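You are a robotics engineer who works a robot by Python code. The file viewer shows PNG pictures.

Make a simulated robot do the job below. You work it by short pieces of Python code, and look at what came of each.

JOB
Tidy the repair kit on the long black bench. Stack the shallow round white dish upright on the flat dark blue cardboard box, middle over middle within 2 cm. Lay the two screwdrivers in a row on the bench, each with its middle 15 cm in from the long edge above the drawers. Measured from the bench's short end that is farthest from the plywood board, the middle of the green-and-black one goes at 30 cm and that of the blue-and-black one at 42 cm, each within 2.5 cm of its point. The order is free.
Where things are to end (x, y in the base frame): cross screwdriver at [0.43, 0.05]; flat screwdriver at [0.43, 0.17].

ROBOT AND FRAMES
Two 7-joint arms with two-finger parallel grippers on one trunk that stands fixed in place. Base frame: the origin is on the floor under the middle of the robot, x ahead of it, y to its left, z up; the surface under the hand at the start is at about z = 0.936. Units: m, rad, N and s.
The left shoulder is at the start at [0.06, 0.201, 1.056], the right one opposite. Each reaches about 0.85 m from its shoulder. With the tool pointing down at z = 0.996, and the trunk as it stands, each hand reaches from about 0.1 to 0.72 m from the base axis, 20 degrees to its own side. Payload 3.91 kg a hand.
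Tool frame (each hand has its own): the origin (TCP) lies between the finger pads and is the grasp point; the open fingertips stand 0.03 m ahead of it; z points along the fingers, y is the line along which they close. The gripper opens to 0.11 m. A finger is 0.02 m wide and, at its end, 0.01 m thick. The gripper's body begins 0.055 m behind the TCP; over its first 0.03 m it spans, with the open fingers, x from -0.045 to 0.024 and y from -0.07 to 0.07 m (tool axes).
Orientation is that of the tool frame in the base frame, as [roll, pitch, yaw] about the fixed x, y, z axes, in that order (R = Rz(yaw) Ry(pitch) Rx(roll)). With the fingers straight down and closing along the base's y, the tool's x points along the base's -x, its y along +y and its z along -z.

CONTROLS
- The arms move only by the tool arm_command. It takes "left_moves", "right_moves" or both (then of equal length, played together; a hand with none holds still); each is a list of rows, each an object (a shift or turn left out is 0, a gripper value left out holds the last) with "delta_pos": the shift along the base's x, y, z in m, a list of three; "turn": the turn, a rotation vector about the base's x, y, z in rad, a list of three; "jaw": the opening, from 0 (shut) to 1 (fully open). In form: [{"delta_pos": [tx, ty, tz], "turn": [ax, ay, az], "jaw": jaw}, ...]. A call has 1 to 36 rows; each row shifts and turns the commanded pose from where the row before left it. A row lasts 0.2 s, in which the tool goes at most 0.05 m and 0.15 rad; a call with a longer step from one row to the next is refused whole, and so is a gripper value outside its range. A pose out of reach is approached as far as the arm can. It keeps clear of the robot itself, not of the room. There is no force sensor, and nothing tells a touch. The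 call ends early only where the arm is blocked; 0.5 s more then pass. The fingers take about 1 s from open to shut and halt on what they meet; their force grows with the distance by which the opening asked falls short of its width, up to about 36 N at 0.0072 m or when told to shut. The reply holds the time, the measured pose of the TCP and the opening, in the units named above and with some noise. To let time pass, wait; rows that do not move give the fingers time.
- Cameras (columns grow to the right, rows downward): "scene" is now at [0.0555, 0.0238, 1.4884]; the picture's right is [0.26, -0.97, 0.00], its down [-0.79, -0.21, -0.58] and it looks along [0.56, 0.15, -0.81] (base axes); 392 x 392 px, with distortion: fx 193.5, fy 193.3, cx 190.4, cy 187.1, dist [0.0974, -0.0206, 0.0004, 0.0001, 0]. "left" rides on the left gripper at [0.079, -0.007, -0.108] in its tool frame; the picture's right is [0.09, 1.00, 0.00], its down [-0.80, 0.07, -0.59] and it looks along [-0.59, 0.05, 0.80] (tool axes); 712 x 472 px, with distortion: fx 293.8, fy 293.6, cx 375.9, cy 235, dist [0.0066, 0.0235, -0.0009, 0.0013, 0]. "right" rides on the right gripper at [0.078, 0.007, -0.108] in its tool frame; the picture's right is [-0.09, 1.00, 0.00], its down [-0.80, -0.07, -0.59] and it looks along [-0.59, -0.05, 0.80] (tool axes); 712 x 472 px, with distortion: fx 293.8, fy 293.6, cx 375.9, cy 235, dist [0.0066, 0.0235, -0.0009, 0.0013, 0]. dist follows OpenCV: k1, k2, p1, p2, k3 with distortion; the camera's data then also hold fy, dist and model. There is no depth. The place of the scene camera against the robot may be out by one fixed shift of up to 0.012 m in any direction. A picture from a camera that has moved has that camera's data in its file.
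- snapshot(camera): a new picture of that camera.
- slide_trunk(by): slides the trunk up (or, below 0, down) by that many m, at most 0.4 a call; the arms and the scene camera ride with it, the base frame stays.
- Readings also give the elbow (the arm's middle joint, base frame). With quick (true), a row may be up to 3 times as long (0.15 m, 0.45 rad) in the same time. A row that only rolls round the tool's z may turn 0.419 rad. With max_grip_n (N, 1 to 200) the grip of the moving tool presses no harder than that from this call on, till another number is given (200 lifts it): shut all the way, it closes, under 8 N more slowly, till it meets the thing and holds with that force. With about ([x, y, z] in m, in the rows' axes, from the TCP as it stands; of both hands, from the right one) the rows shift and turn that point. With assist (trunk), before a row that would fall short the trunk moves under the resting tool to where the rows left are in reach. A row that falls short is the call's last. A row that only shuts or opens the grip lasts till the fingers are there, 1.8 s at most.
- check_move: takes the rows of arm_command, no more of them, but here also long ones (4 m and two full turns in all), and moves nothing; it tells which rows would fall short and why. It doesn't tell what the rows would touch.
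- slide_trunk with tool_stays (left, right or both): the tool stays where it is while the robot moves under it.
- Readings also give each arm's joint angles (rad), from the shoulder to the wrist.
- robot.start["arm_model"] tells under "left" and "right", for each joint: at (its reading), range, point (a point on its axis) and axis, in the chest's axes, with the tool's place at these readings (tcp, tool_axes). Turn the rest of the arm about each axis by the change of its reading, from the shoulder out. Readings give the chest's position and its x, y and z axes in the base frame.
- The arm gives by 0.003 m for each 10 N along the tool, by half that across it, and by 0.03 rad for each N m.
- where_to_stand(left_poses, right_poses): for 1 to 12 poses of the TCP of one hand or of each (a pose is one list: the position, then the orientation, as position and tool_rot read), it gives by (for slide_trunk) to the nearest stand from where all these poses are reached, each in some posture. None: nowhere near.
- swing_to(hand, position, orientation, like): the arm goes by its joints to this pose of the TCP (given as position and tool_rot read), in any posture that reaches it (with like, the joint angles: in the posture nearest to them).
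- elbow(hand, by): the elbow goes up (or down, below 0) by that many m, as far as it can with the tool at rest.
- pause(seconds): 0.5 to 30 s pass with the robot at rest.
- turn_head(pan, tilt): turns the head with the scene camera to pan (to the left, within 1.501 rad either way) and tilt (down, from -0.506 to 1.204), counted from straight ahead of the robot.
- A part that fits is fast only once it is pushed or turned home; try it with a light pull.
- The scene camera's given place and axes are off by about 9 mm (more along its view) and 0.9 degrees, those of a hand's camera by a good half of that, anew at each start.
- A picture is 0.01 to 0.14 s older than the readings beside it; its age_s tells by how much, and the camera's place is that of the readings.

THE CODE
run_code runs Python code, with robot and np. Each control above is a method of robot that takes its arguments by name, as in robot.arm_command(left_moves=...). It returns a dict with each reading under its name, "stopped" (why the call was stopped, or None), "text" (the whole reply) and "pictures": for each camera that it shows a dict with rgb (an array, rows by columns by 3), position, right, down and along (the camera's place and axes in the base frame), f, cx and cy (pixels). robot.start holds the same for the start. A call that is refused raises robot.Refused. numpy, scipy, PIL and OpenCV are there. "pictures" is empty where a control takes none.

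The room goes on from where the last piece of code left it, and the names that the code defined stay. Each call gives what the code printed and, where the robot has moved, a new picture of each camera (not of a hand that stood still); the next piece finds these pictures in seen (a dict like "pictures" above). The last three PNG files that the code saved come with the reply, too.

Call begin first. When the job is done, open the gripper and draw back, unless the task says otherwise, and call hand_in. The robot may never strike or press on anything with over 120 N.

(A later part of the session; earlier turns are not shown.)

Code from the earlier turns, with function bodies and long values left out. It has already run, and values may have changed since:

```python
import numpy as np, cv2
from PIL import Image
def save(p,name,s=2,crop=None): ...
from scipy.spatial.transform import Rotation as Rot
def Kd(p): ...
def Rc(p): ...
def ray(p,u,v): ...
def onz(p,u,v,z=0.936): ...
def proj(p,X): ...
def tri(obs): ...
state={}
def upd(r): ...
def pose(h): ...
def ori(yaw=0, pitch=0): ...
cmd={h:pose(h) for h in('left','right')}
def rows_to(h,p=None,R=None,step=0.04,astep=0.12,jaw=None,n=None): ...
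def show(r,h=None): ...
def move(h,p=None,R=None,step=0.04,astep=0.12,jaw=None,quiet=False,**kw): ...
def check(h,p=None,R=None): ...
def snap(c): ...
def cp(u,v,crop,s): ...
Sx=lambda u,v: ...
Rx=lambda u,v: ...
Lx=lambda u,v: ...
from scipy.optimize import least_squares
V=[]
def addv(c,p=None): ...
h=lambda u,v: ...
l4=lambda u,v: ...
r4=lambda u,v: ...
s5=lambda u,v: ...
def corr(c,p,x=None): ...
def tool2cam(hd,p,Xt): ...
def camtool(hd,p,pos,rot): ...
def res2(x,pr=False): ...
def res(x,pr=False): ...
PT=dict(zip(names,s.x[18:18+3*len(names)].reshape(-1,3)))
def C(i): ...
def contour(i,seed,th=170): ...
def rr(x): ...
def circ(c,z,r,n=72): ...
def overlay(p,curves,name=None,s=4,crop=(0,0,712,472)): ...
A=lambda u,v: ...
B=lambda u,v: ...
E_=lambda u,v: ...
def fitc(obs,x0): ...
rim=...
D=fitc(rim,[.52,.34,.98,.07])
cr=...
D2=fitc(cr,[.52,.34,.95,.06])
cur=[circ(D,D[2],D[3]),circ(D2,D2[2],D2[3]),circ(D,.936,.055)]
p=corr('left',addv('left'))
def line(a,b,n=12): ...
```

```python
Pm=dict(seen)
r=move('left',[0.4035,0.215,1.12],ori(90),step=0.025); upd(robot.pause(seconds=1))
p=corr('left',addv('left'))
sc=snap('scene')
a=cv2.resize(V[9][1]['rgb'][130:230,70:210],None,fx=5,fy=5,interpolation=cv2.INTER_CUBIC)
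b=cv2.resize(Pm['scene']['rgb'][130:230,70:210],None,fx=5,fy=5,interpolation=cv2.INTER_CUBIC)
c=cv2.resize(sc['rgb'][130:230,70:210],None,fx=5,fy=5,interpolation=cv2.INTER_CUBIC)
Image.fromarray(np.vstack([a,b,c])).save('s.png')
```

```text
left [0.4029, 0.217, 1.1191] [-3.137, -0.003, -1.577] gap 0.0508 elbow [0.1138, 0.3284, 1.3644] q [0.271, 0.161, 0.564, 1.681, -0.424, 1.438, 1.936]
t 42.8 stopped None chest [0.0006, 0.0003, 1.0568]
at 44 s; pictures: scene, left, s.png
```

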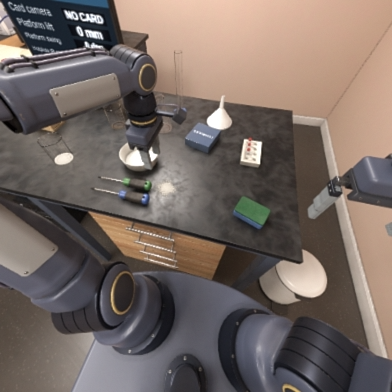

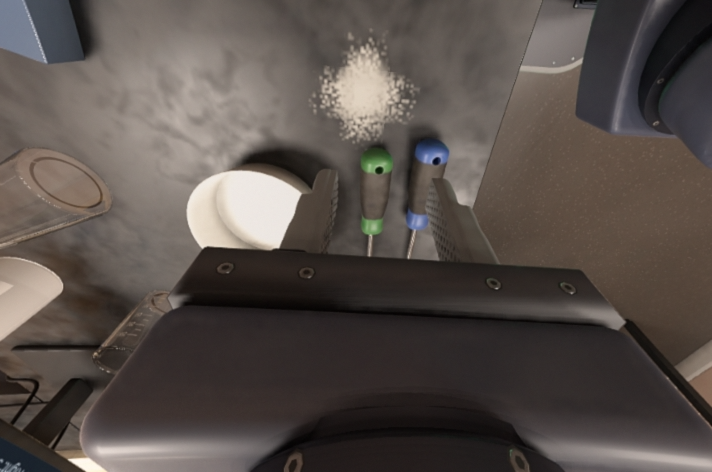

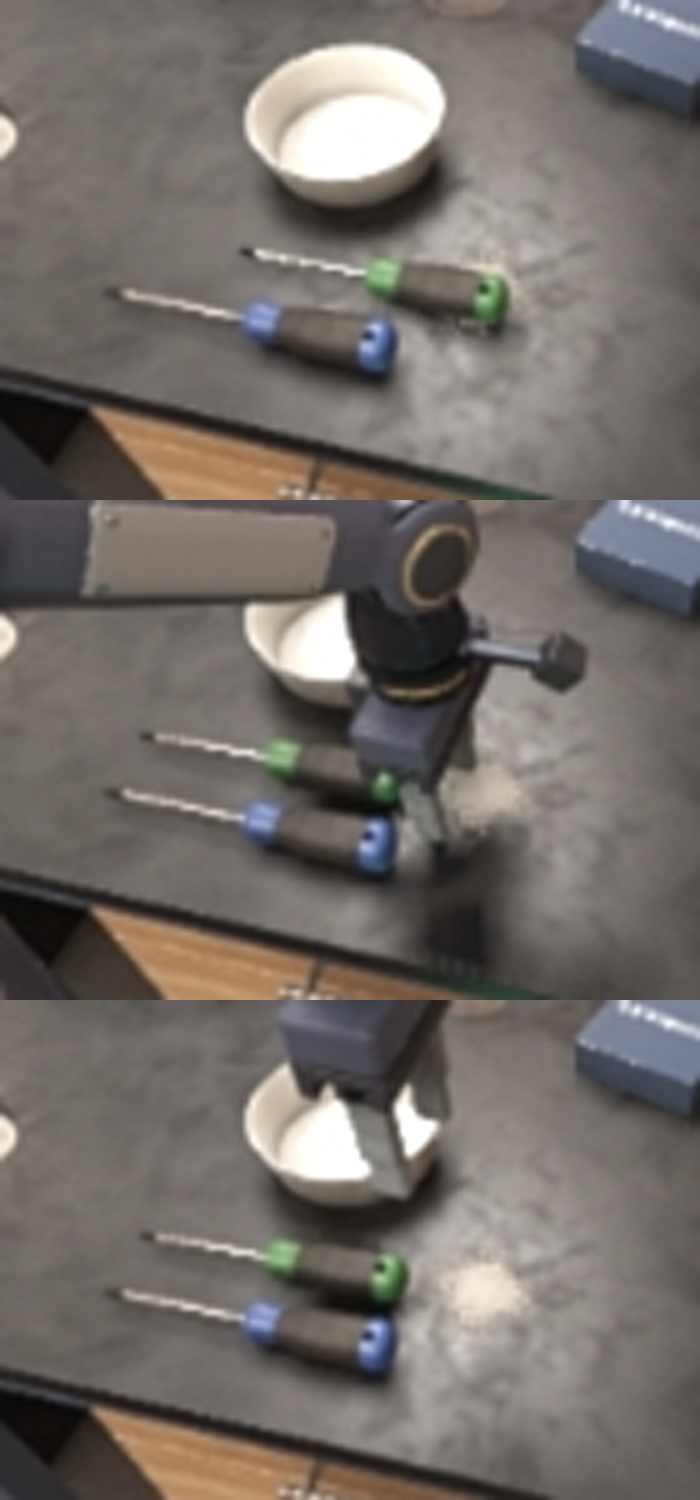

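```python
r=move('left',[0.385,0.34,1.10],ori(90),resync=True); upd(robot.pause(seconds=0.7))
p=corr('left',addv('left')); print(len(V)-1)
overlay(p,[line([0.404,0.240,0.951],[0.4047,0.4447,0.939]),line([0.3485,0.231,0.952],[0.3485,0.4456,0.937])],'a.png',4,(250,0,520,250));
```

```text
left [0.3834, 0.3378, 1.1008] [-3.14, 0.002, -1.567] gap 0.0508 elbow [0.0768, 0.3257, 1.3719] q [0.49, 0.059, 0.384, 1.696, -0.38, 1.363, 1.539]
t 45.0 stopped None chest [0.0005, 0.0006, 1.0568]
23
at 46 s; pictures: scene, left, a.png
```

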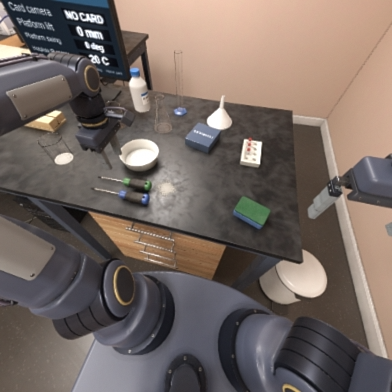

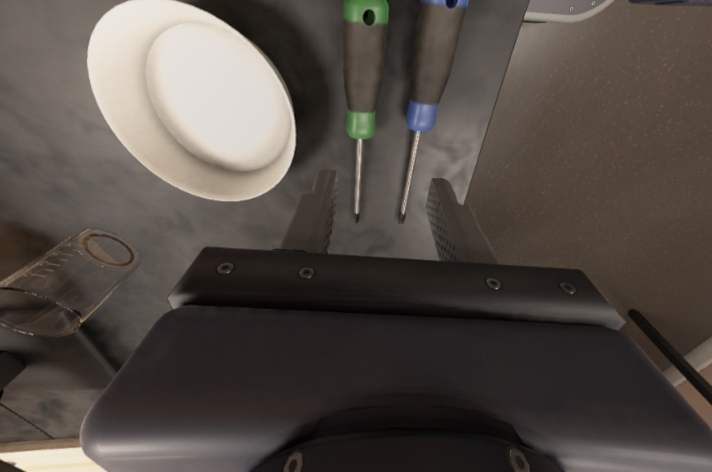

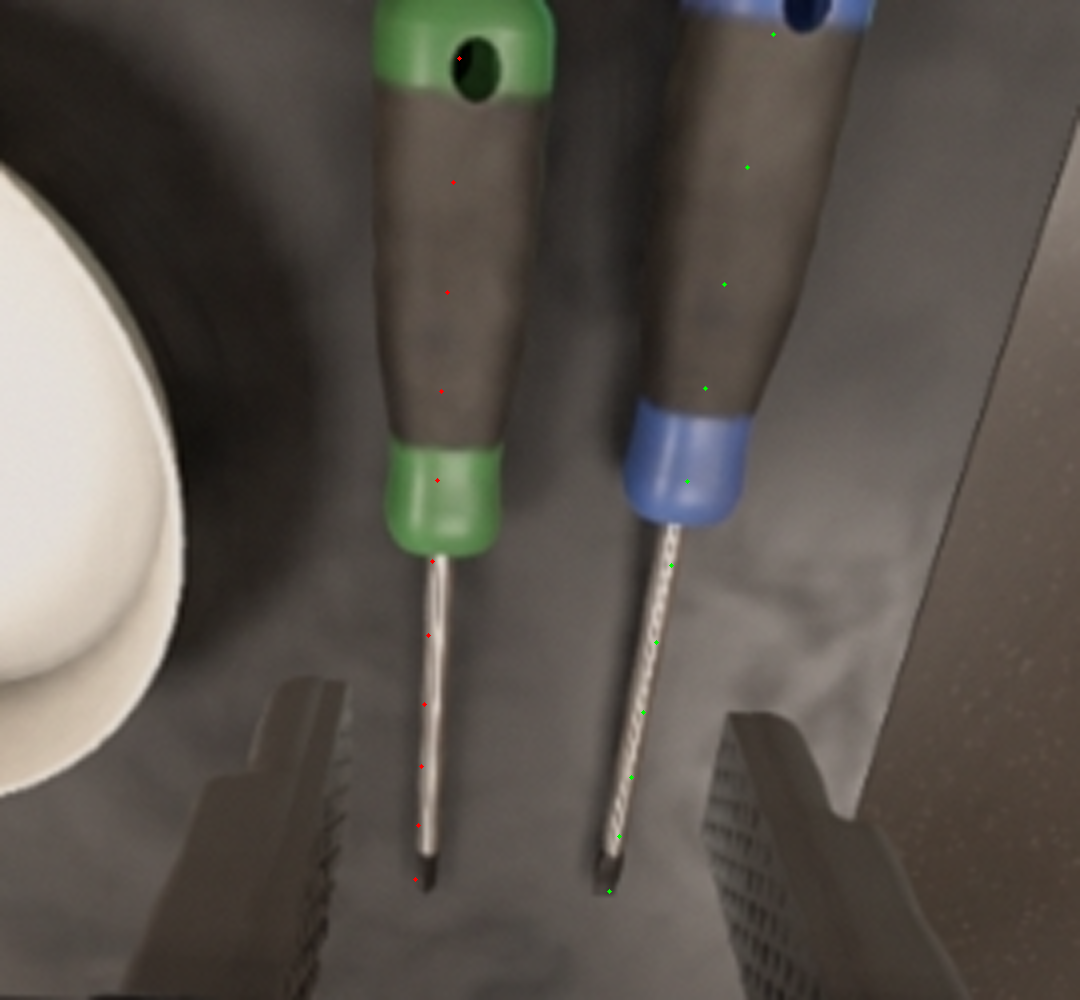

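```python
print([onz(p,*cp(u,v,(250,0),4),z) for u,v,z in [(427,892,.939),(438,555,.946),(476,69,.965),(375,200,.951),(542,200,.951),(667,200,.952),(820,200,.952)]])
r=move('left',[0.403,0.288,1.03],ori(90),step=0.025,jaw=0.39,resync=True); upd(robot.pause(seconds=0.5))
r=move('left',[0.403,0.288,1.005],ori(90),step=0.01); upd(robot.pause(seconds=0.5)); show(r,'left')
p=corr('left',addv('left'))
x0=state['left_position'][0]
overlay(p,[line([0.403,0.242,0.951],[0.401,0.447,0.939]),line([x0-.0215,0.278,0.951],[x0-.0215,0.298,0.951],5),line([x0+.0215,0.278,0.951],[x0+.0215,0.298,0.951],5),line([x0-.032,0.278,0.951],[x0-.032,0.298,0.951],5)],'a.png',4,(250,50,520,280));
```

```text
[array([0.401 , 0.4491, 0.939 ]), array([0.4031, 0.3496, 0.946 ]), array([0.4008, 0.2597, 0.965 ]), array([0.4187, 0.2812, 0.951 ]), array([0.3868, 0.2784, 0.951 ]), array([0.3631, 0.2763, 0.952 ]), array([0.3339, 0.2739, 0.952 ])]
left [0.4025, 0.2907, 1.0315] [3.14, -0.005, -1.569] gap 0.0428 elbow [0.1202, 0.3432, 1.357] q [0.482, 0.194, 0.475, 1.829, -0.473, 1.176, 1.751]
t 46.9 stopped None chest [0.0006, 0.0004, 1.0567]
left [0.4025, 0.2925, 1.0075] [3.14, -0.005, -1.569] gap 0.0428 elbow [0.1264, 0.3459, 1.35] q [0.487, 0.229, 0.454, 1.873, -0.503, 1.101, 1.77]
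t 48.3 stopped None chest [0.0006, 0.0005, 1.0567]
left [0.4025, 0.2923, 1.0078] [-3.141, -0.005, -1.569] gap 0.0428 elbow [0.1264, 0.3459, 1.35] q [0.487, 0.229, 0.454, 1.873, -0.503, 1.103, 1.768]
t 48.8 stopped None chest [0.0006, 0.0005, 1.0567]
at 49 s; pictures: scene, left, a.png
```

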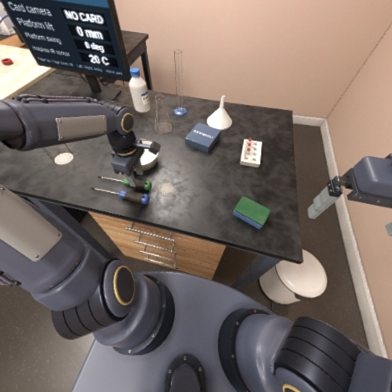

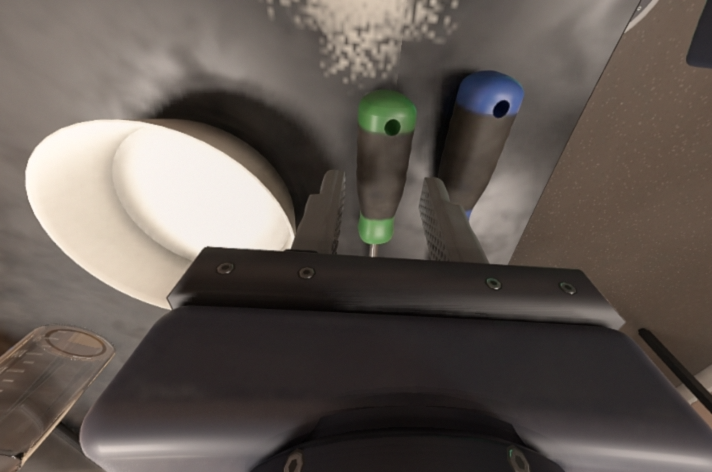

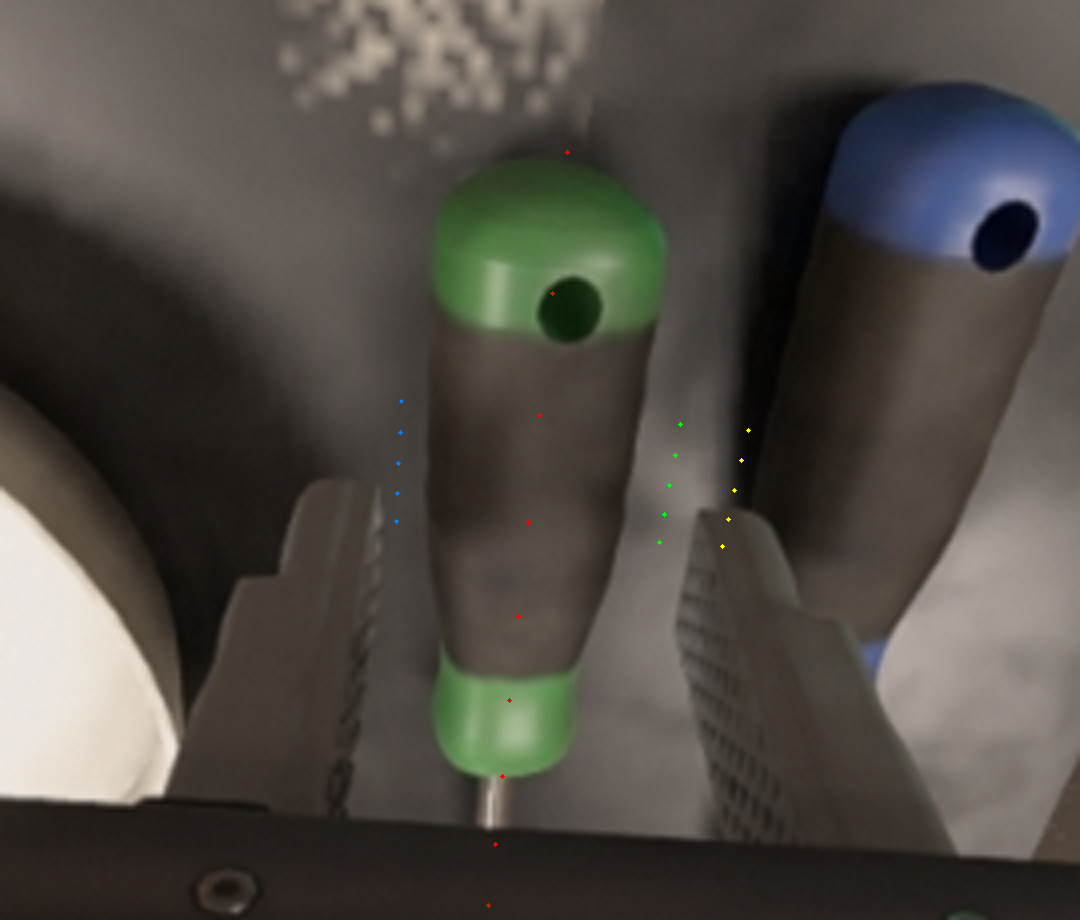

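```python
def rel(h,d,n=None,turn=None,step=0.01,**kw):
    d=np.array(d,float); n=n or max(1,int(np.ceil(np.linalg.norm(d)/step)))
    rows=[dict(delta_pos=(d/n).tolist(),turn=(np.array(turn)/n).tolist() if turn is not None else [0,0,0]) for i in range(n)]
    r=upd(getattr(robot,'arm_command')(**{h+'_moves':rows},**kw)); cmd[h]=pose(h); show(r,h); return r
r=rel('left',[0.001,0,-0.036],step=0.008)
```

```text
left [0.4047, 0.2913, 0.9702] [-3.141, -0.005, -1.569] gap 0.0428 elbow [0.1495, 0.3536, 1.3433] q [0.482, 0.295, 0.421, 1.916, -0.559, 1.002, 1.81]
t 50.2 stopped None chest [0.0007, 0.0005, 1.0567]
at 50 s; pictures: scene, left
```

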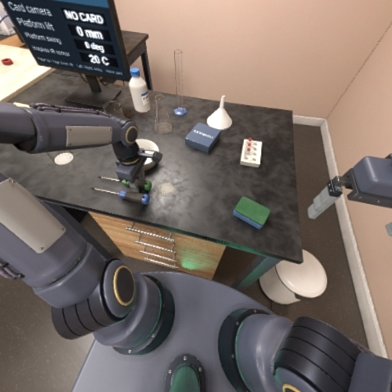

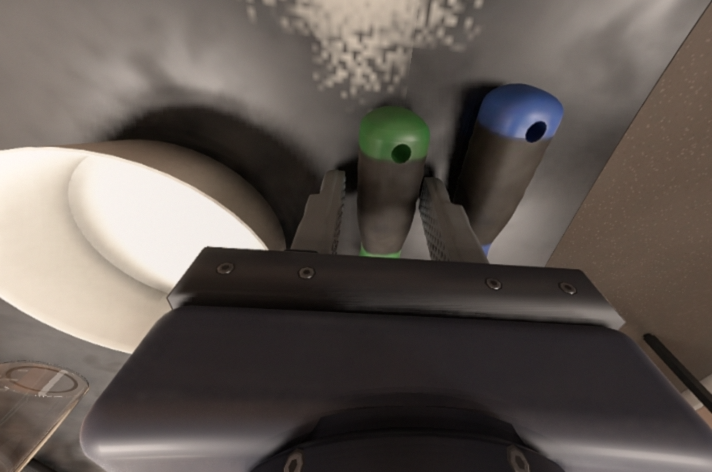

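```python
def grip(hd,j,n=None,**kw):
    if n: kw['max_grip_n']=n
    r=upd(robot.arm_command(**{hd+'_moves':[dict(jaw=j)]},**kw)); show(r,hd); return r
r=rel('left',[-0.0015,0,0])
grip('left',0,30); upd(robot.pause(seconds=0.5)); gp=pose('left'); print(gp[0],state['left_finger_gap'])
a=snap('left'); save(a,'a.png',3,(280,60,520,280))
r=rel('left',[0,0,0.03],step=0.008)
b=snap('left'); save(b,'b.png',3,(280,60,520,280))
```

```text
left [0.4016, 0.2917, 0.9716] [-3.141, -0.005, -1.569] gap 0.0428 elbow [0.1459, 0.3557, 1.3454] q [0.482, 0.291, 0.421, 1.922, -0.557, 1.0, 1.812]
t 50.8 stopped None chest [0.0006, 0.0005, 1.0567]
left [0.4016, 0.2916, 0.9719] [3.14, -0.005, -1.571] gap 0.0329 elbow [0.1459, 0.3557, 1.3454] q [0.483, 0.291, 0.421, 1.92, -0.555, 1.004, 1.808]
t 51.7 stopped None chest [0.0006, 0.0002, 1.0567]
[0.4016 0.2917 0.9719] 0.0329
left [0.4026, 0.2913, 1.0007] [3.137, -0.005, -1.572] gap 0.0329 elbow [0.1304, 0.3481, 1.3542] q [0.473, 0.239, 0.435, 1.878, -0.506, 1.086, 1.772]
t 53.4 stopped None chest [0.0006, 0.0005, 1.0566]
at 53 s; pictures: scene, left, a.png, b.png
```

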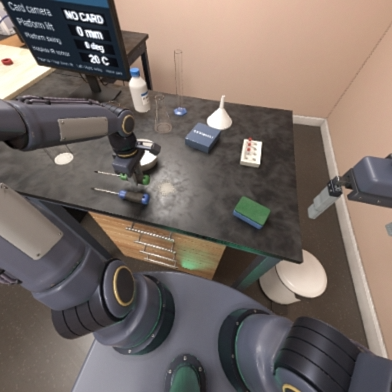

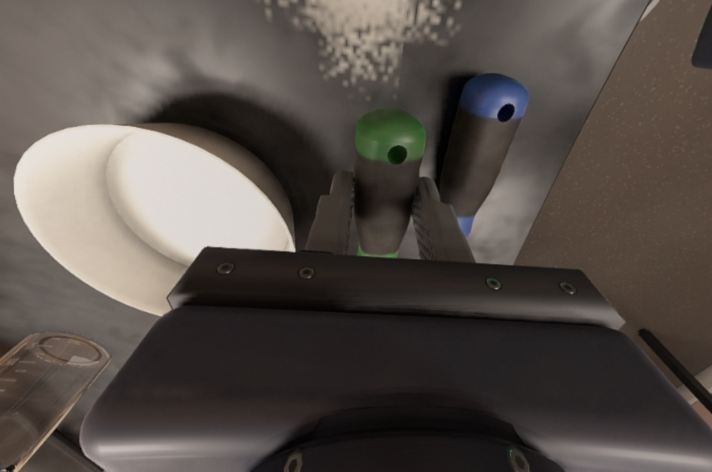

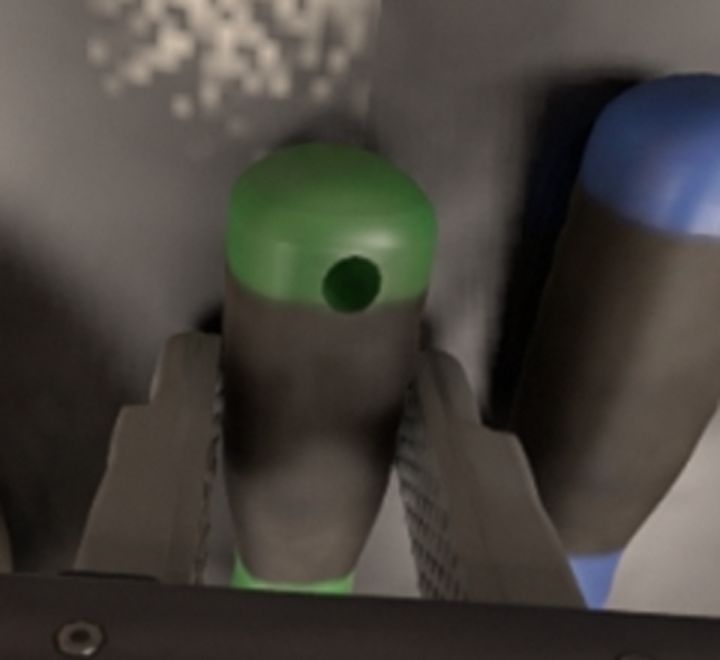

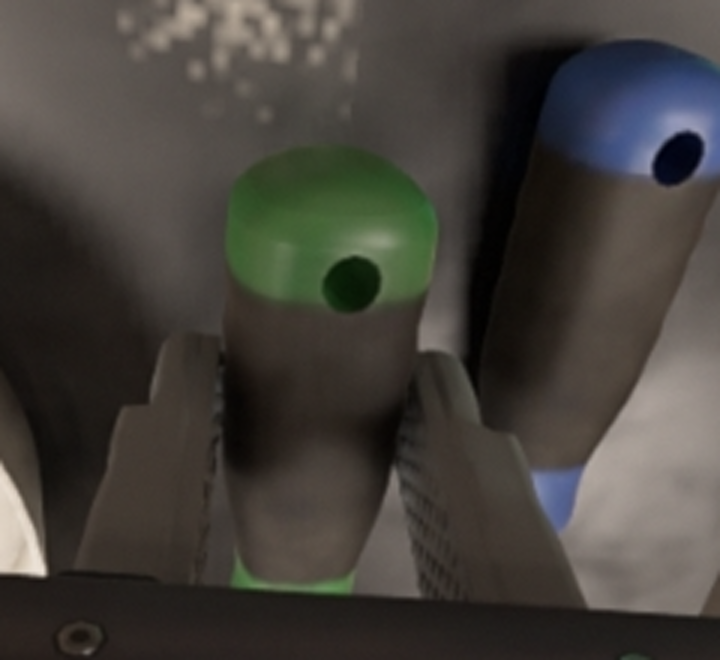

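```python
r=move('left',[0.4026,0.291,1.07],ori(90),step=0.025,resync=True)
check('left',[0.378,0.05,1.07],ori(0))
r=move('left',[0.378,0.05,1.07],ori(0),step=0.03,astep=0.1)
check('left',[0.378,0.05,0.972],ori(0))
r=move('left',[0.378,0.05,1.0],ori(0),step=0.02)
```

```text
left [0.4011, 0.2909, 1.0689] [-3.14, 0.001, -1.568] gap 0.0329 elbow [0.1029, 0.3374, 1.363] q [0.435, 0.141, 0.457, 1.766, -0.435, 1.279, 1.723]
t 54.6 stopped None chest [0.0006, 0.0005, 1.0567]
every row is in reach
left [0.377, 0.049, 1.0718] [-3.14, -0.001, -3.138] gap 0.0329 elbow [0.2181, 0.3111, 1.335] q [0.051, 0.482, 0.867, 1.761, -0.613, 1.382, 1.026]
t 58.4 stopped None chest [0.0007, 0.0, 1.0568]
every row is in reach
left [0.3794, 0.0493, 1.001] [-3.14, -0.001, -3.136] gap 0.0329 elbow [0.2454, 0.3086, 1.3161] q [0.063, 0.581, 0.805, 1.885, -0.728, 1.206, 1.105]
t 59.6 stopped None chest [0.0009, 0.0, 1.0563]
at 60 s; pictures: scene, left
```

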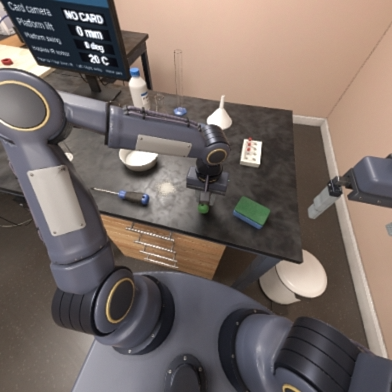

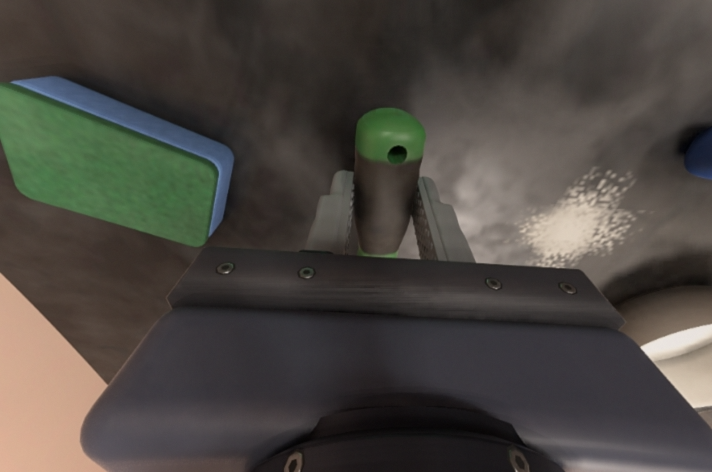

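```python
r=rel('left',[-0.001,0.001,-0.024],step=0.006)
upd(robot.pause(seconds=0.5))
r=rel('left',[0,0,0.9712-state['left_position'][2]],step=0.002)
```

```text
left [0.377, 0.0491, 0.976] [3.141, -0.001, -3.136] gap 0.0329 elbow [0.2522, 0.3081, 1.3126] q [0.056, 0.616, 0.768, 1.925, -0.771, 1.14, 1.136]
t 61.0 stopped None chest [0.0009, 0.0, 1.0563]
left [0.3765, 0.0491, 0.9715] [-3.14, 0.001, -3.138] gap 0.0329 elbow [0.257, 0.3079, 1.3135] q [0.058, 0.621, 0.761, 1.932, -0.78, 1.129, 1.14]
t 62.3 stopped None chest [0.0007, 0.0, 1.0564]
at 62 s; pictures: scene, left
```

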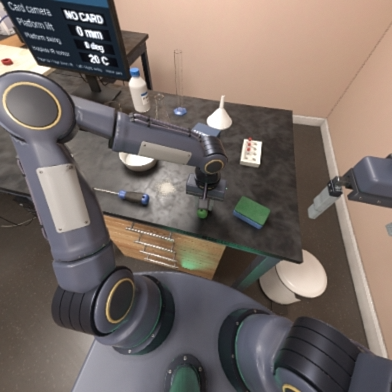

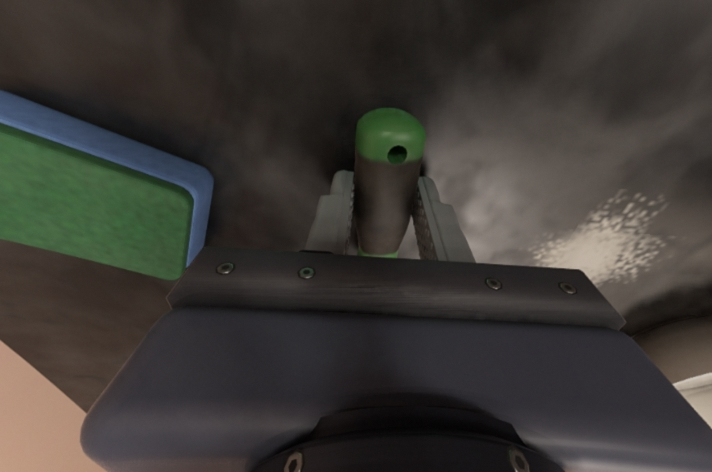

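```python
r=rel('left',[0,0,-0.0007])
grip('left',0.35); upd(robot.pause(seconds=0.7)); grip('left',0.47); upd(robot.pause(seconds=0.5))
a=snap('left'); save(a,'a.png',3,(280,60,520,280))
r=rel('left',[0,0,0.05],step=0.012)
r=move('left',[0.41,0.05,1.13],ori(0),step=0.03); upd(robot.pause(seconds=1))
p=corr('left',addv('left'))
overlay(p,[line([0.43-.102,0.05,0.951],[0.43+.102,0.05,0.939],3)],'b.png',3,(250,0,520,280));
```

```text
left [0.3766, 0.049, 0.9715] [3.141, -0.001, -3.138] gap 0.0329 elbow [0.255, 0.3062, 1.3113] q [0.058, 0.623, 0.759, 1.93, -0.78, 1.131, 1.138]
t 62.6 stopped None chest [0.0005, 0.0, 1.0564]
left [0.377, 0.0499, 0.9703] [-3.135, 0.0, -3.139] gap 0.0387 elbow [0.2559, 0.3075, 1.3083] q [0.063, 0.621, 0.761, 1.937, -0.78, 1.119, 1.138]
t 63.4 stopped None chest [0.0008, 0.0, 1.0563]
left [0.3769, 0.0505, 0.9709] [-3.135, -0.001, -3.137] gap 0.0517 elbow [0.2559, 0.3075, 1.3083] q [0.063, 0.62, 0.761, 1.936, -0.777, 1.121, 1.136]
t 64.9 stopped None chest [0.0008, 0.0, 1.0563]
left [0.377, 0.0496, 1.0205] [-3.133, -0.001, -3.139] gap 0.0517 elbow [0.2313, 0.3106, 1.324] q [0.058, 0.534, 0.812, 1.866, -0.674, 1.237, 1.066]
t 66.8 stopped None chest [0.0007, 0.0, 1.0563]
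left [0.411, 0.0502, 1.1308] [3.141, 0.003, -3.14] gap 0.0517 elbow [0.2238, 0.3019, 1.3374] q [-0.014, 0.503, 0.845, 1.513, -0.602, 1.576, 0.934]
t 68.1 stopped None chest [0.0009, -0.0001, 1.0564]
at 69 s; pictures: scene, left, a.png, b.png
```

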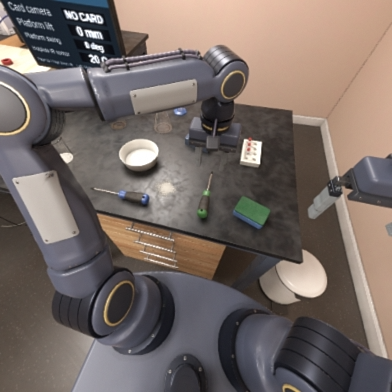

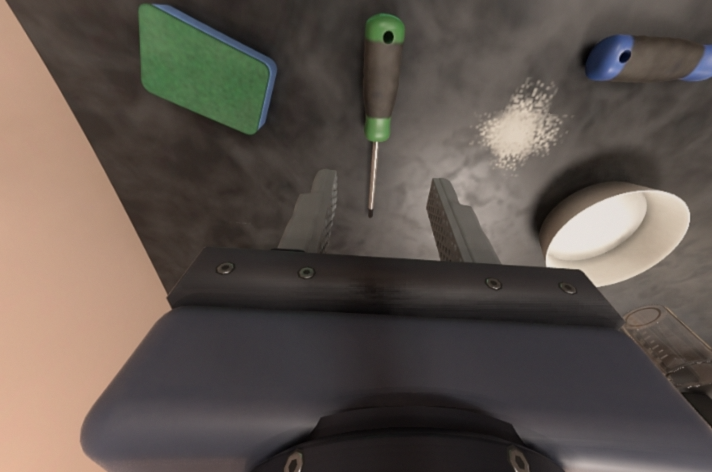

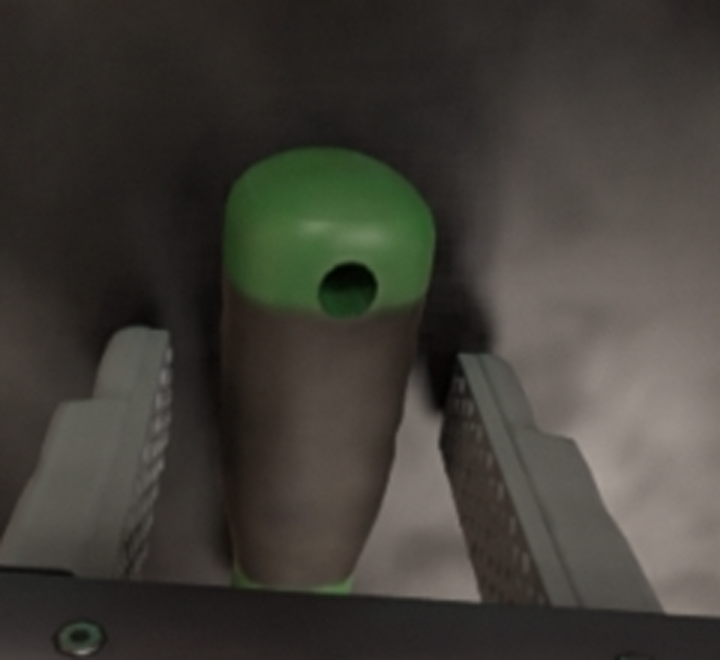

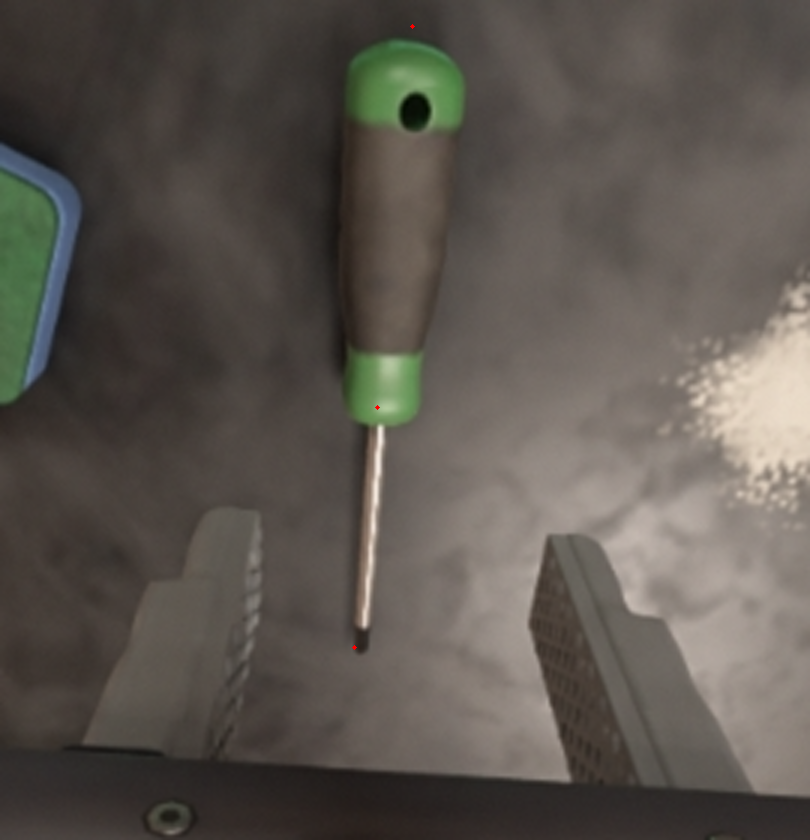

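```python
check('left',[0.349,0.281,1.10],ori(90))
r=move('left',[0.349,0.281,1.10],ori(90),jaw=0.52)
r=move('left',[0.349,0.281,1.01],ori(90),step=0.02); upd(robot.pause(seconds=0.7))
p=corr('left',addv('left')); x0,y0,_=state['left_position']
overlay(p,[line([0.3485,0.232,0.952],[0.3485,0.447,0.938]),line([x0-.0286,y0-.01,0.951],[x0-.0286,y0+.01,0.951],5),line([x0+.0286,y0-.01,0.951],[x0+.0286,y0+.01,0.951],5)],'a.png',4,(250,50,520,280));
```

```text
every row is in reach
left [0.3475, 0.2808, 1.1011] [3.133, 0.004, -1.571] gap 0.057 elbow [0.0482, 0.3112, 1.3751] q [0.447, -0.044, 0.469, 1.854, -0.34, 1.358, 1.674]
t 72.2 stopped None chest [0.0011, 0.0004, 1.056]
left [0.349, 0.2798, 1.0105] [3.132, 0.006, -1.574] gap 0.057 elbow [0.0808, 0.3283, 1.3705] q [0.466, 0.073, 0.421, 2.044, -0.442, 1.068, 1.745]
t 73.6 stopped None chest [0.0013, 0.0005, 1.056]
at 74 s; pictures: scene, left, a.png
```

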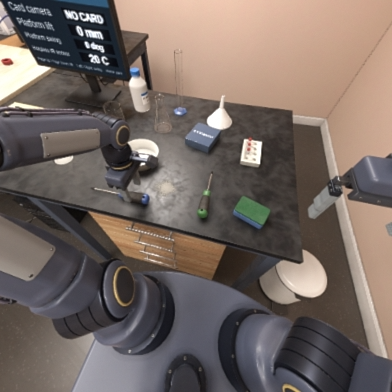

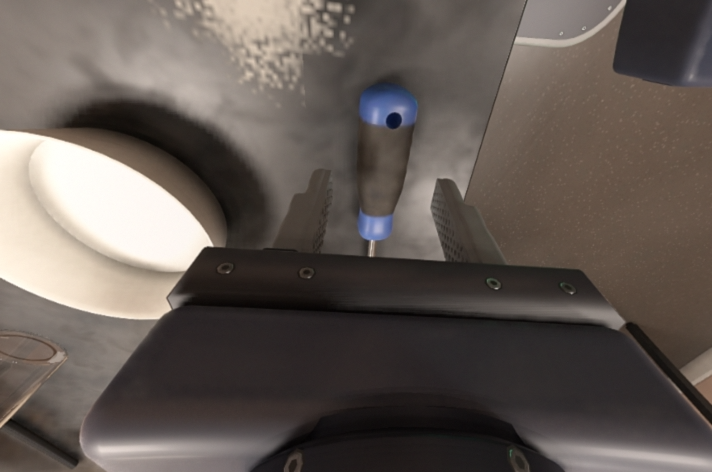

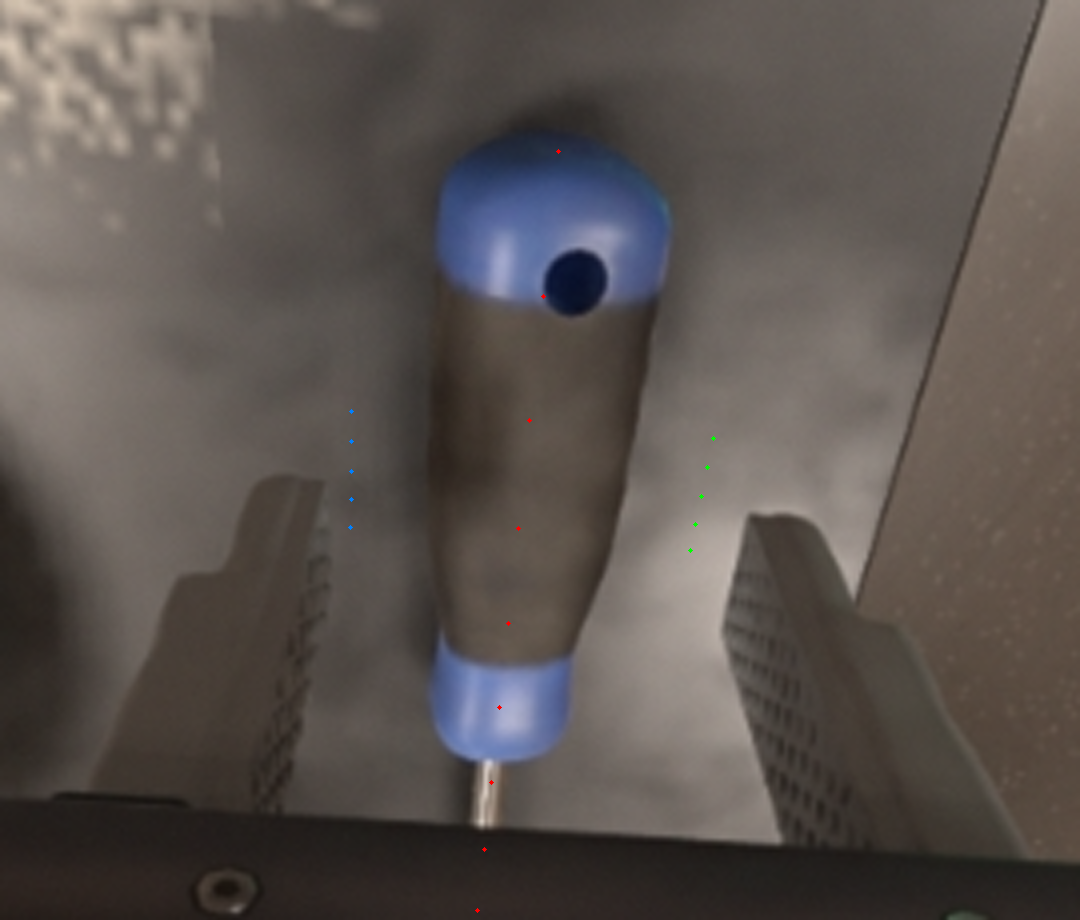

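```python
r=rel('left',[0,0,-0.039],step=0.008)
```

```text
left [0.349, 0.2808, 0.9728] [3.132, 0.006, -1.574] gap 0.057 elbow [0.1071, 0.3351, 1.3602] q [0.471, 0.148, 0.391, 2.101, -0.513, 0.948, 1.798]
t 75.7 stopped None chest [0.0013, 0.0004, 1.056]
at 76 s; pictures: scene, left
```

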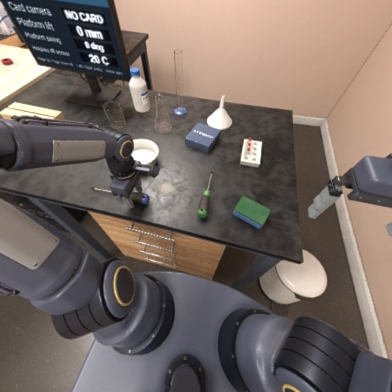

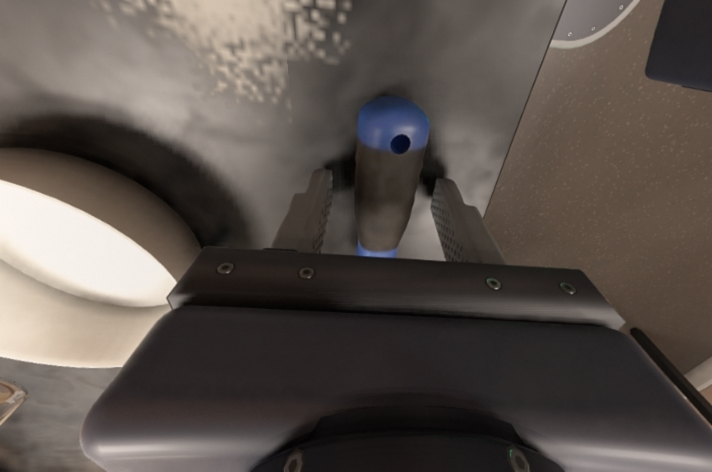

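```python
grip('left',0,30); upd(robot.pause(seconds=0.5)); gp=pose('left'); print(gp[0],state['left_finger_gap'])
a=snap('left'); save(a,'a.png',3,(280,60,520,280))
r=rel('left',[0,0,0.03],step=0.008)
b=snap('left'); save(b,'b.png',3,(280,60,520,280))
```

```text
left [0.3488, 0.2805, 0.973] [3.135, 0.004, -1.572] gap 0.0328 elbow [0.1031, 0.3349, 1.3641] q [0.469, 0.147, 0.391, 2.105, -0.517, 0.944, 1.803]
t 76.9 stopped None chest [0.001, 0.0003, 1.056]
[0.3489 0.2805 0.973 ] 0.0328
left [0.3486, 0.283, 1.0016] [3.136, 0.003, -1.575] gap 0.0328 elbow [0.0841, 0.3303, 1.3685] q [0.461, 0.082, 0.401, 2.061, -0.456, 1.033, 1.749]
t 78.6 stopped None chest [0.0011, 0.0004, 1.0559]
at 79 s; pictures: scene, left, a.png, b.png
```

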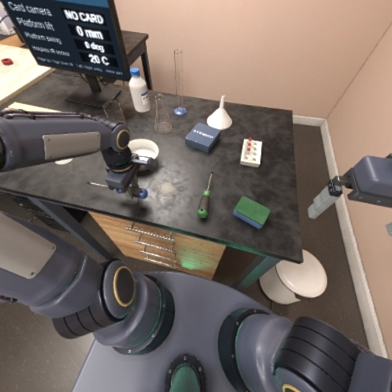

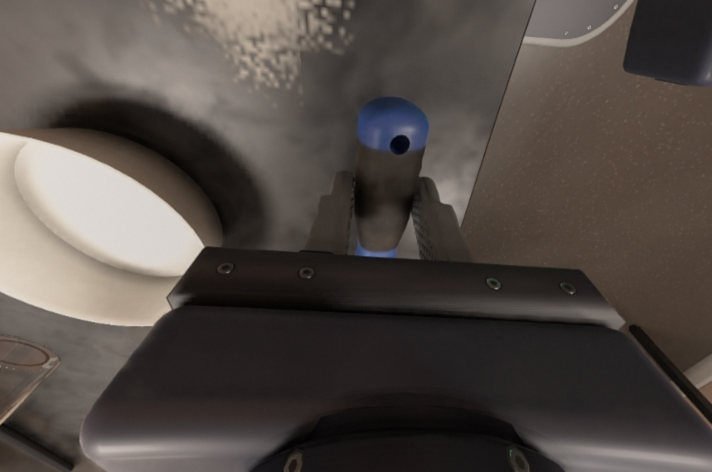

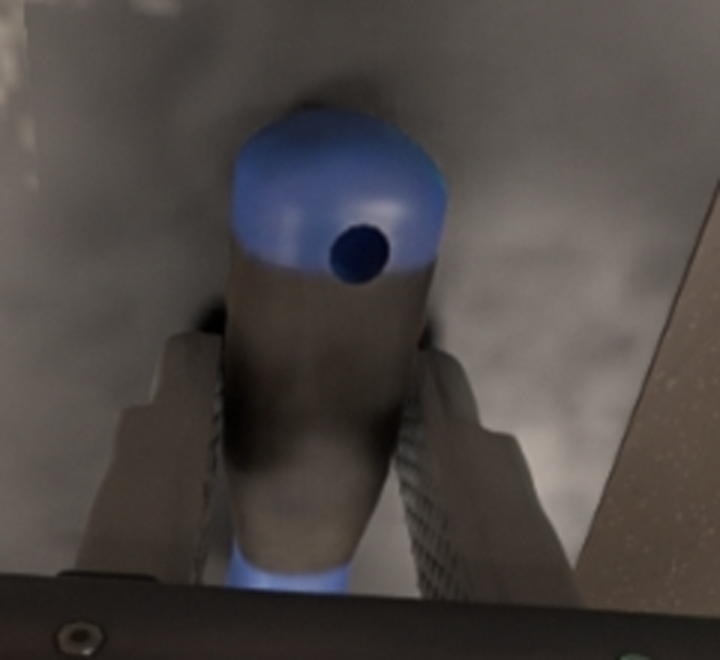

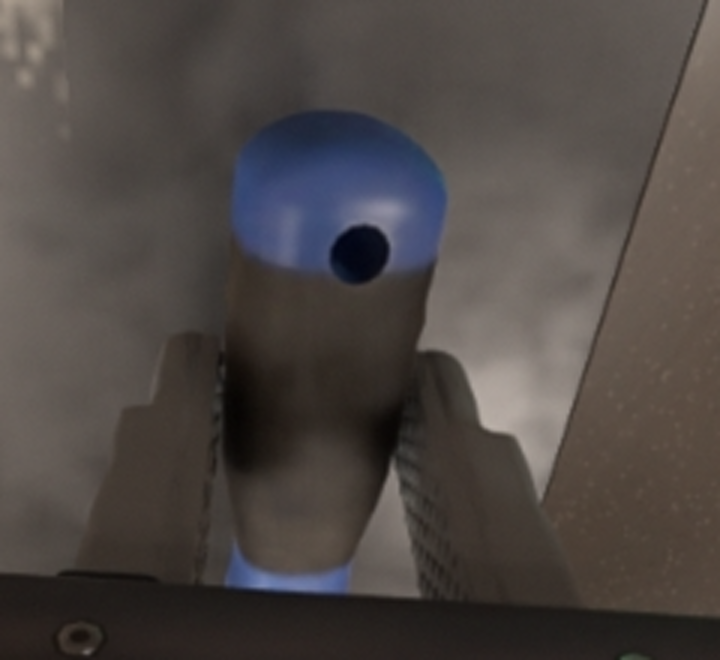

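```python
r=move('left',[0.349,0.281,1.07],ori(90),step=0.025,resync=True)
check('left',[0.375,0.17,1.07],ori(0))
r=move('left',[0.375,0.17,1.07],ori(0),step=0.03,astep=0.1)
r=move('left',[0.375,0.17,1.0],ori(0),step=0.02)
pp=np.array(state['left_position'])
r=rel('left',np.array([0.375,0.17,0.978])-pp,step=0.006)
upd(robot.pause(seconds=0.5))
r=rel('left',[0,0,0.972-state['left_position'][2]],step=0.002)
```

```text
left [0.3504, 0.2777, 1.0703] [3.14, 0.0, -1.568] gap 0.0328 elbow [0.055, 0.3139, 1.3745] q [0.421, -0.016, 0.426, 1.927, -0.361, 1.253, 1.698]
t 79.8 stopped None chest [0.0012, 0.0004, 1.0559]
every row is in reach
left [0.3747, 0.1692, 1.0696] [-3.139, -0.003, -3.14] gap 0.0328 elbow [0.1258, 0.3371, 1.3624] q [0.316, 0.199, 0.726, 1.88, -0.468, 1.293, 0.585]
t 83.4 stopped None chest [0.0014, 0.0002, 1.0565]
left [0.3743, 0.169, 0.9994] [-3.141, -0.003, -3.135] gap 0.0328 elbow [0.1581, 0.34, 1.3505] q [0.309, 0.305, 0.661, 2.009, -0.583, 1.094, 0.674]
t 84.7 stopped None chest [0.0023, -0.0002, 1.0551]
left [0.3748, 0.1708, 0.9797] [-3.141, -0.003, -3.135] gap 0.0328 elbow [0.1676, 0.3417, 1.3436] q [0.311, 0.342, 0.634, 2.04, -0.628, 1.037, 0.698]
t 85.9 stopped None chest [0.0024, -0.0002, 1.055]
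left [0.3734, 0.17, 0.9728] [-3.141, -0.001, -3.135] gap 0.0328 elbow [0.1743, 0.3453, 1.3403] q [0.33, 0.365, 0.656, 2.051, -0.66, 1.023, 0.728]
t 87.5 stopped None chest [0.0013, -0.0004, 1.0556]
at 88 s; pictures: scene, left
```

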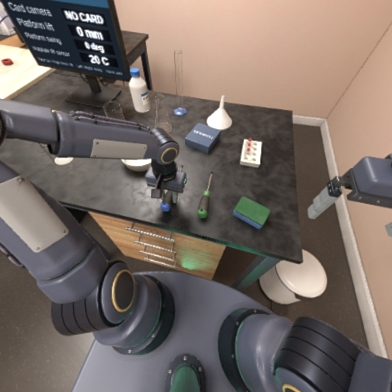

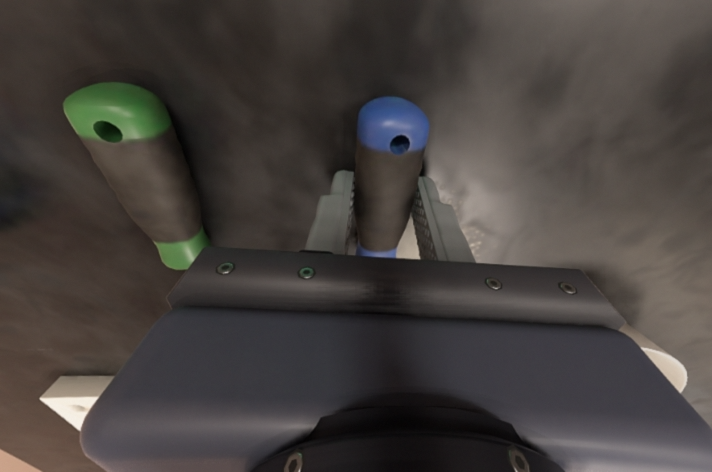

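```python
r=rel('left',[0,0,-0.0007])
grip('left',0.35); upd(robot.pause(seconds=0.7)); grip('left',0.47); upd(robot.pause(seconds=0.5))
r=rel('left',[0,0,0.05],step=0.012)
r=move('left',[0.41,0.17,1.13],ori(0),step=0.03); upd(robot.pause(seconds=1))
p=corr('left',addv('left'))
overlay(p,[line([0.43-.102,0.05,0.951],[0.43+.102,0.05,0.939],3),line([0.43-.107,0.17,0.951],[0.43+.107,0.17,0.939],3),circ(D,D[2],D[3])],'b.png',2.5,(150,0,650,280));
```

```text
left [0.3732, 0.1701, 0.9723] [-3.141, 0.002, -3.135] gap 0.0328 elbow [0.1743, 0.3447, 1.3393] q [0.332, 0.363, 0.654, 2.054, -0.661, 1.018, 0.728]
t 88.0 stopped None chest [0.0012, -0.0005, 1.0555]
left [0.3749, 0.1693, 0.9704] [-3.139, -0.001, -3.136] gap 0.0385 elbow [0.1754, 0.3483, 1.3384] q [0.328, 0.367, 0.653, 2.056, -0.665, 1.016, 0.731]
t 88.7 stopped None chest [0.0014, -0.0004, 1.0555]
left [0.3744, 0.1691, 0.9711] [-3.139, -0.001, -3.136] gap 0.0519 elbow [0.1759, 0.3473, 1.3403] q [0.33, 0.365, 0.653, 2.054, -0.661, 1.018, 0.728]
t 90.2 stopped None chest [0.0014, -0.0004, 1.0555]
left [0.3742, 0.1694, 1.02] [-3.139, -0.001, -3.136] gap 0.0519 elbow [0.143, 0.3385, 1.352] q [0.328, 0.265, 0.695, 1.981, -0.546, 1.148, 0.642]
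t 92.1 stopped None chest [0.0013, -0.0005, 1.0555]
left [0.4104, 0.1717, 1.1311] [-3.138, -0.002, -3.136] gap 0.0519 elbow [0.1401, 0.3313, 1.3569] q [0.246, 0.255, 0.716, 1.621, -0.476, 1.503, 0.548]
t 93.3 stopped None chest [0.0015, -0.0005, 1.0555]
at 94 s; pictures: scene, left, b.png
```

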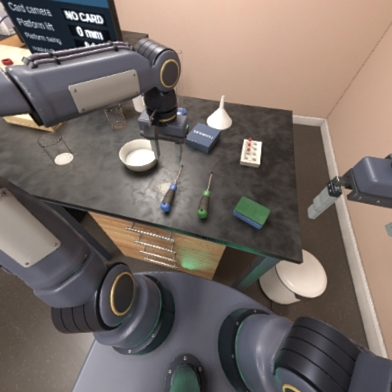

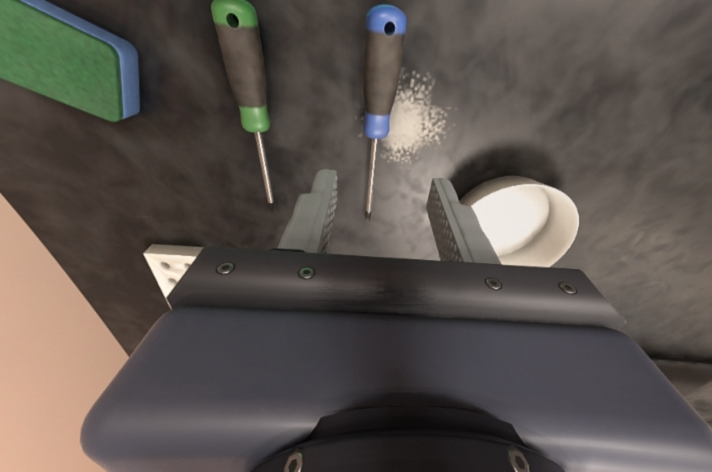

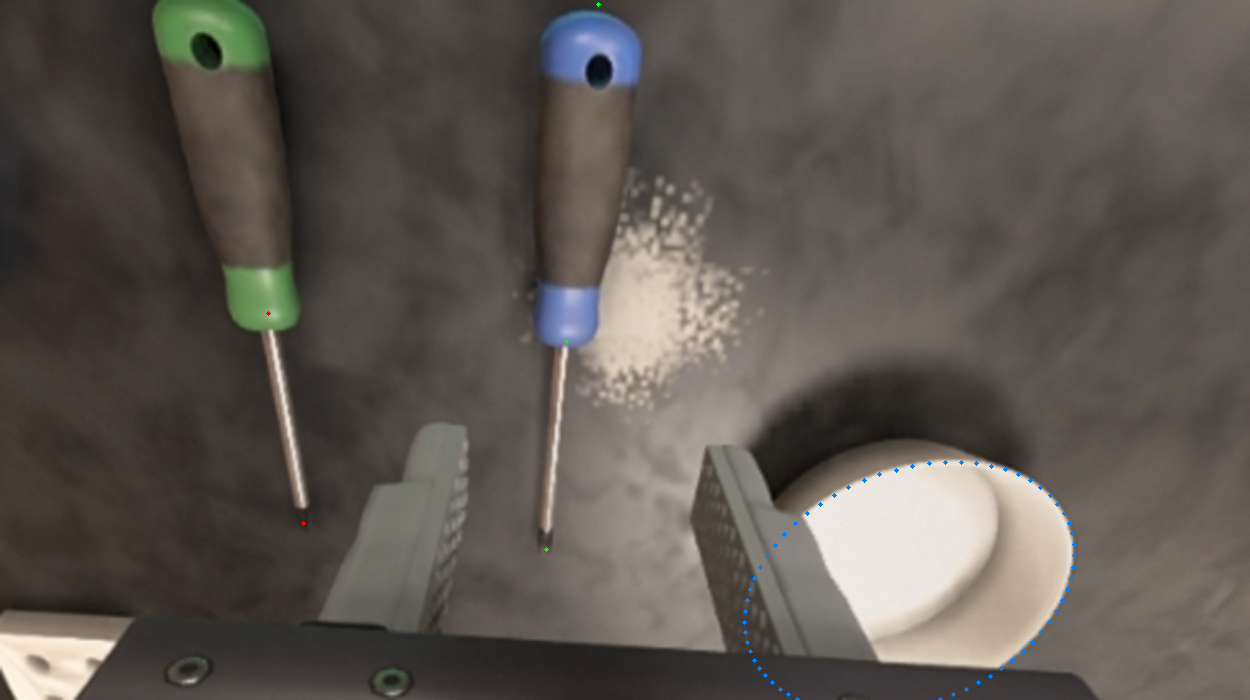

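```python
BOX=np.mean([PT[k] for k in('flT','frT','nlT','nrT')],0); print('box',BOX)
fo=[(C(15),*a) for a in [(199,92),(160,133),(140,2),(185,50),(190,120)]]+[(C(17),*h(490,362)),(C(16),*h(268,315)),(C(16),*h(320,274))]
s=least_squares(lambda x:[np.linalg.norm(onz(p,u,v,.937)[:2]-x[:2])-x[2] for p,u,v in fo],[.82,.09,.05]);print('funnel',s.x,s.fun.round(4),'dist',np.linalg.norm(s.x[:2]-BOX[:2]))
print('funnel top',tri([(C(18),20,338),(C(3),*s5(817,229))]),'flask top',tri([(C(14),*h(113,418)),(C(3),*s5(499,234))]))
tilt=13.5
RG=Rot.from_euler('y',-tilt,degrees=True)*ori(90); zt=RG.apply([0,0,1]); print(zt)
tip=np.array([D[0]-0.064,D[1],0.950]); G=tip-0.03*zt; print(G)
PL=G+np.array([BOX[0]-D[0],BOX[1]-D[1],BOX[2]-0.9355]); print(PL)
way=[(G-0.10*zt,RG),(G,RG),(G+[0,0,.08],RG),(np.array([G[0]+.03,PL[1],G[2]+.08]),RG),(PL+[0,0,.045],RG),(PL,RG),(PL-0.09*zt,RG)]
p0,R0=pose('left'); rows=[]
for pp,RR in way:
    rows.append(dict(delta_pos=(pp-p0).tolist(),turn=(RR*R0.inv()).as_rotvec().tolist())); p0,R0=pp,RR
c=robot.check_move(left_moves=rows); print(c['text'])
if 'every row' in c['text']:
    r=move('left',G-0.11*zt,RG,jaw=0.4,resync=True)
    r=move('left',G-0.05*zt,RG,step=0.015); upd(robot.pause(seconds=0.7))
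    p=corr('left',addv('left')); pp,RR=pose('left')
    fl=[pp+RR.apply([[x,sg*0.022,z] for x in(-.01,0,.01) for z in (0.05,.08)]) for sg in(-1,1)]
    overlay(p,[circ(D,D[2],D[3]),circ(D2,D2[2],D2[3])]+fl,'a.png',3,(100,20,520,300));
```

```text
box [0.7052 0.1267 0.9677]
funnel [0.8507 0.0804 0.0585] [ 0.0002 -0.0004 -0.0021 -0.0006 -0.0004  0.0019  0.0008  0.0005] dist 0.15265353432427314
funnel top (array([0.8398, 0.0795, 1.0645]), [array([0. , 1.1]), array([0.1, 0.2])]) flask top (array([0.7459, 0.3217, 1.0748]), [array([-0.2,  0.1]), array([0., 0.])])
[ 0.2334  0.     -0.9724]
[0.4543 0.3354 0.9792]
[0.6342 0.1267 1.0114]
every row is in reach
left [0.4281, 0.3353, 1.0857] [-2.911, 0.003, -1.576] gap 0.0439 elbow [0.079, 0.3259, 1.3685] q [0.487, 0.07, 0.363, 1.752, -0.382, 1.068, 1.539]
t 97.7 stopped None chest [0.0013, -0.0002, 1.0555]
left [0.4425, 0.3345, 1.0281] [-2.914, 0.003, -1.578] gap 0.0439 elbow [0.1128, 0.3456, 1.3571] q [0.562, 0.182, 0.417, 1.82, -0.476, 0.911, 1.609]
t 99.0 stopped None chest [0.0015, -0.0001, 1.0553]
at 100 s; pictures: scene, left, a.png
```

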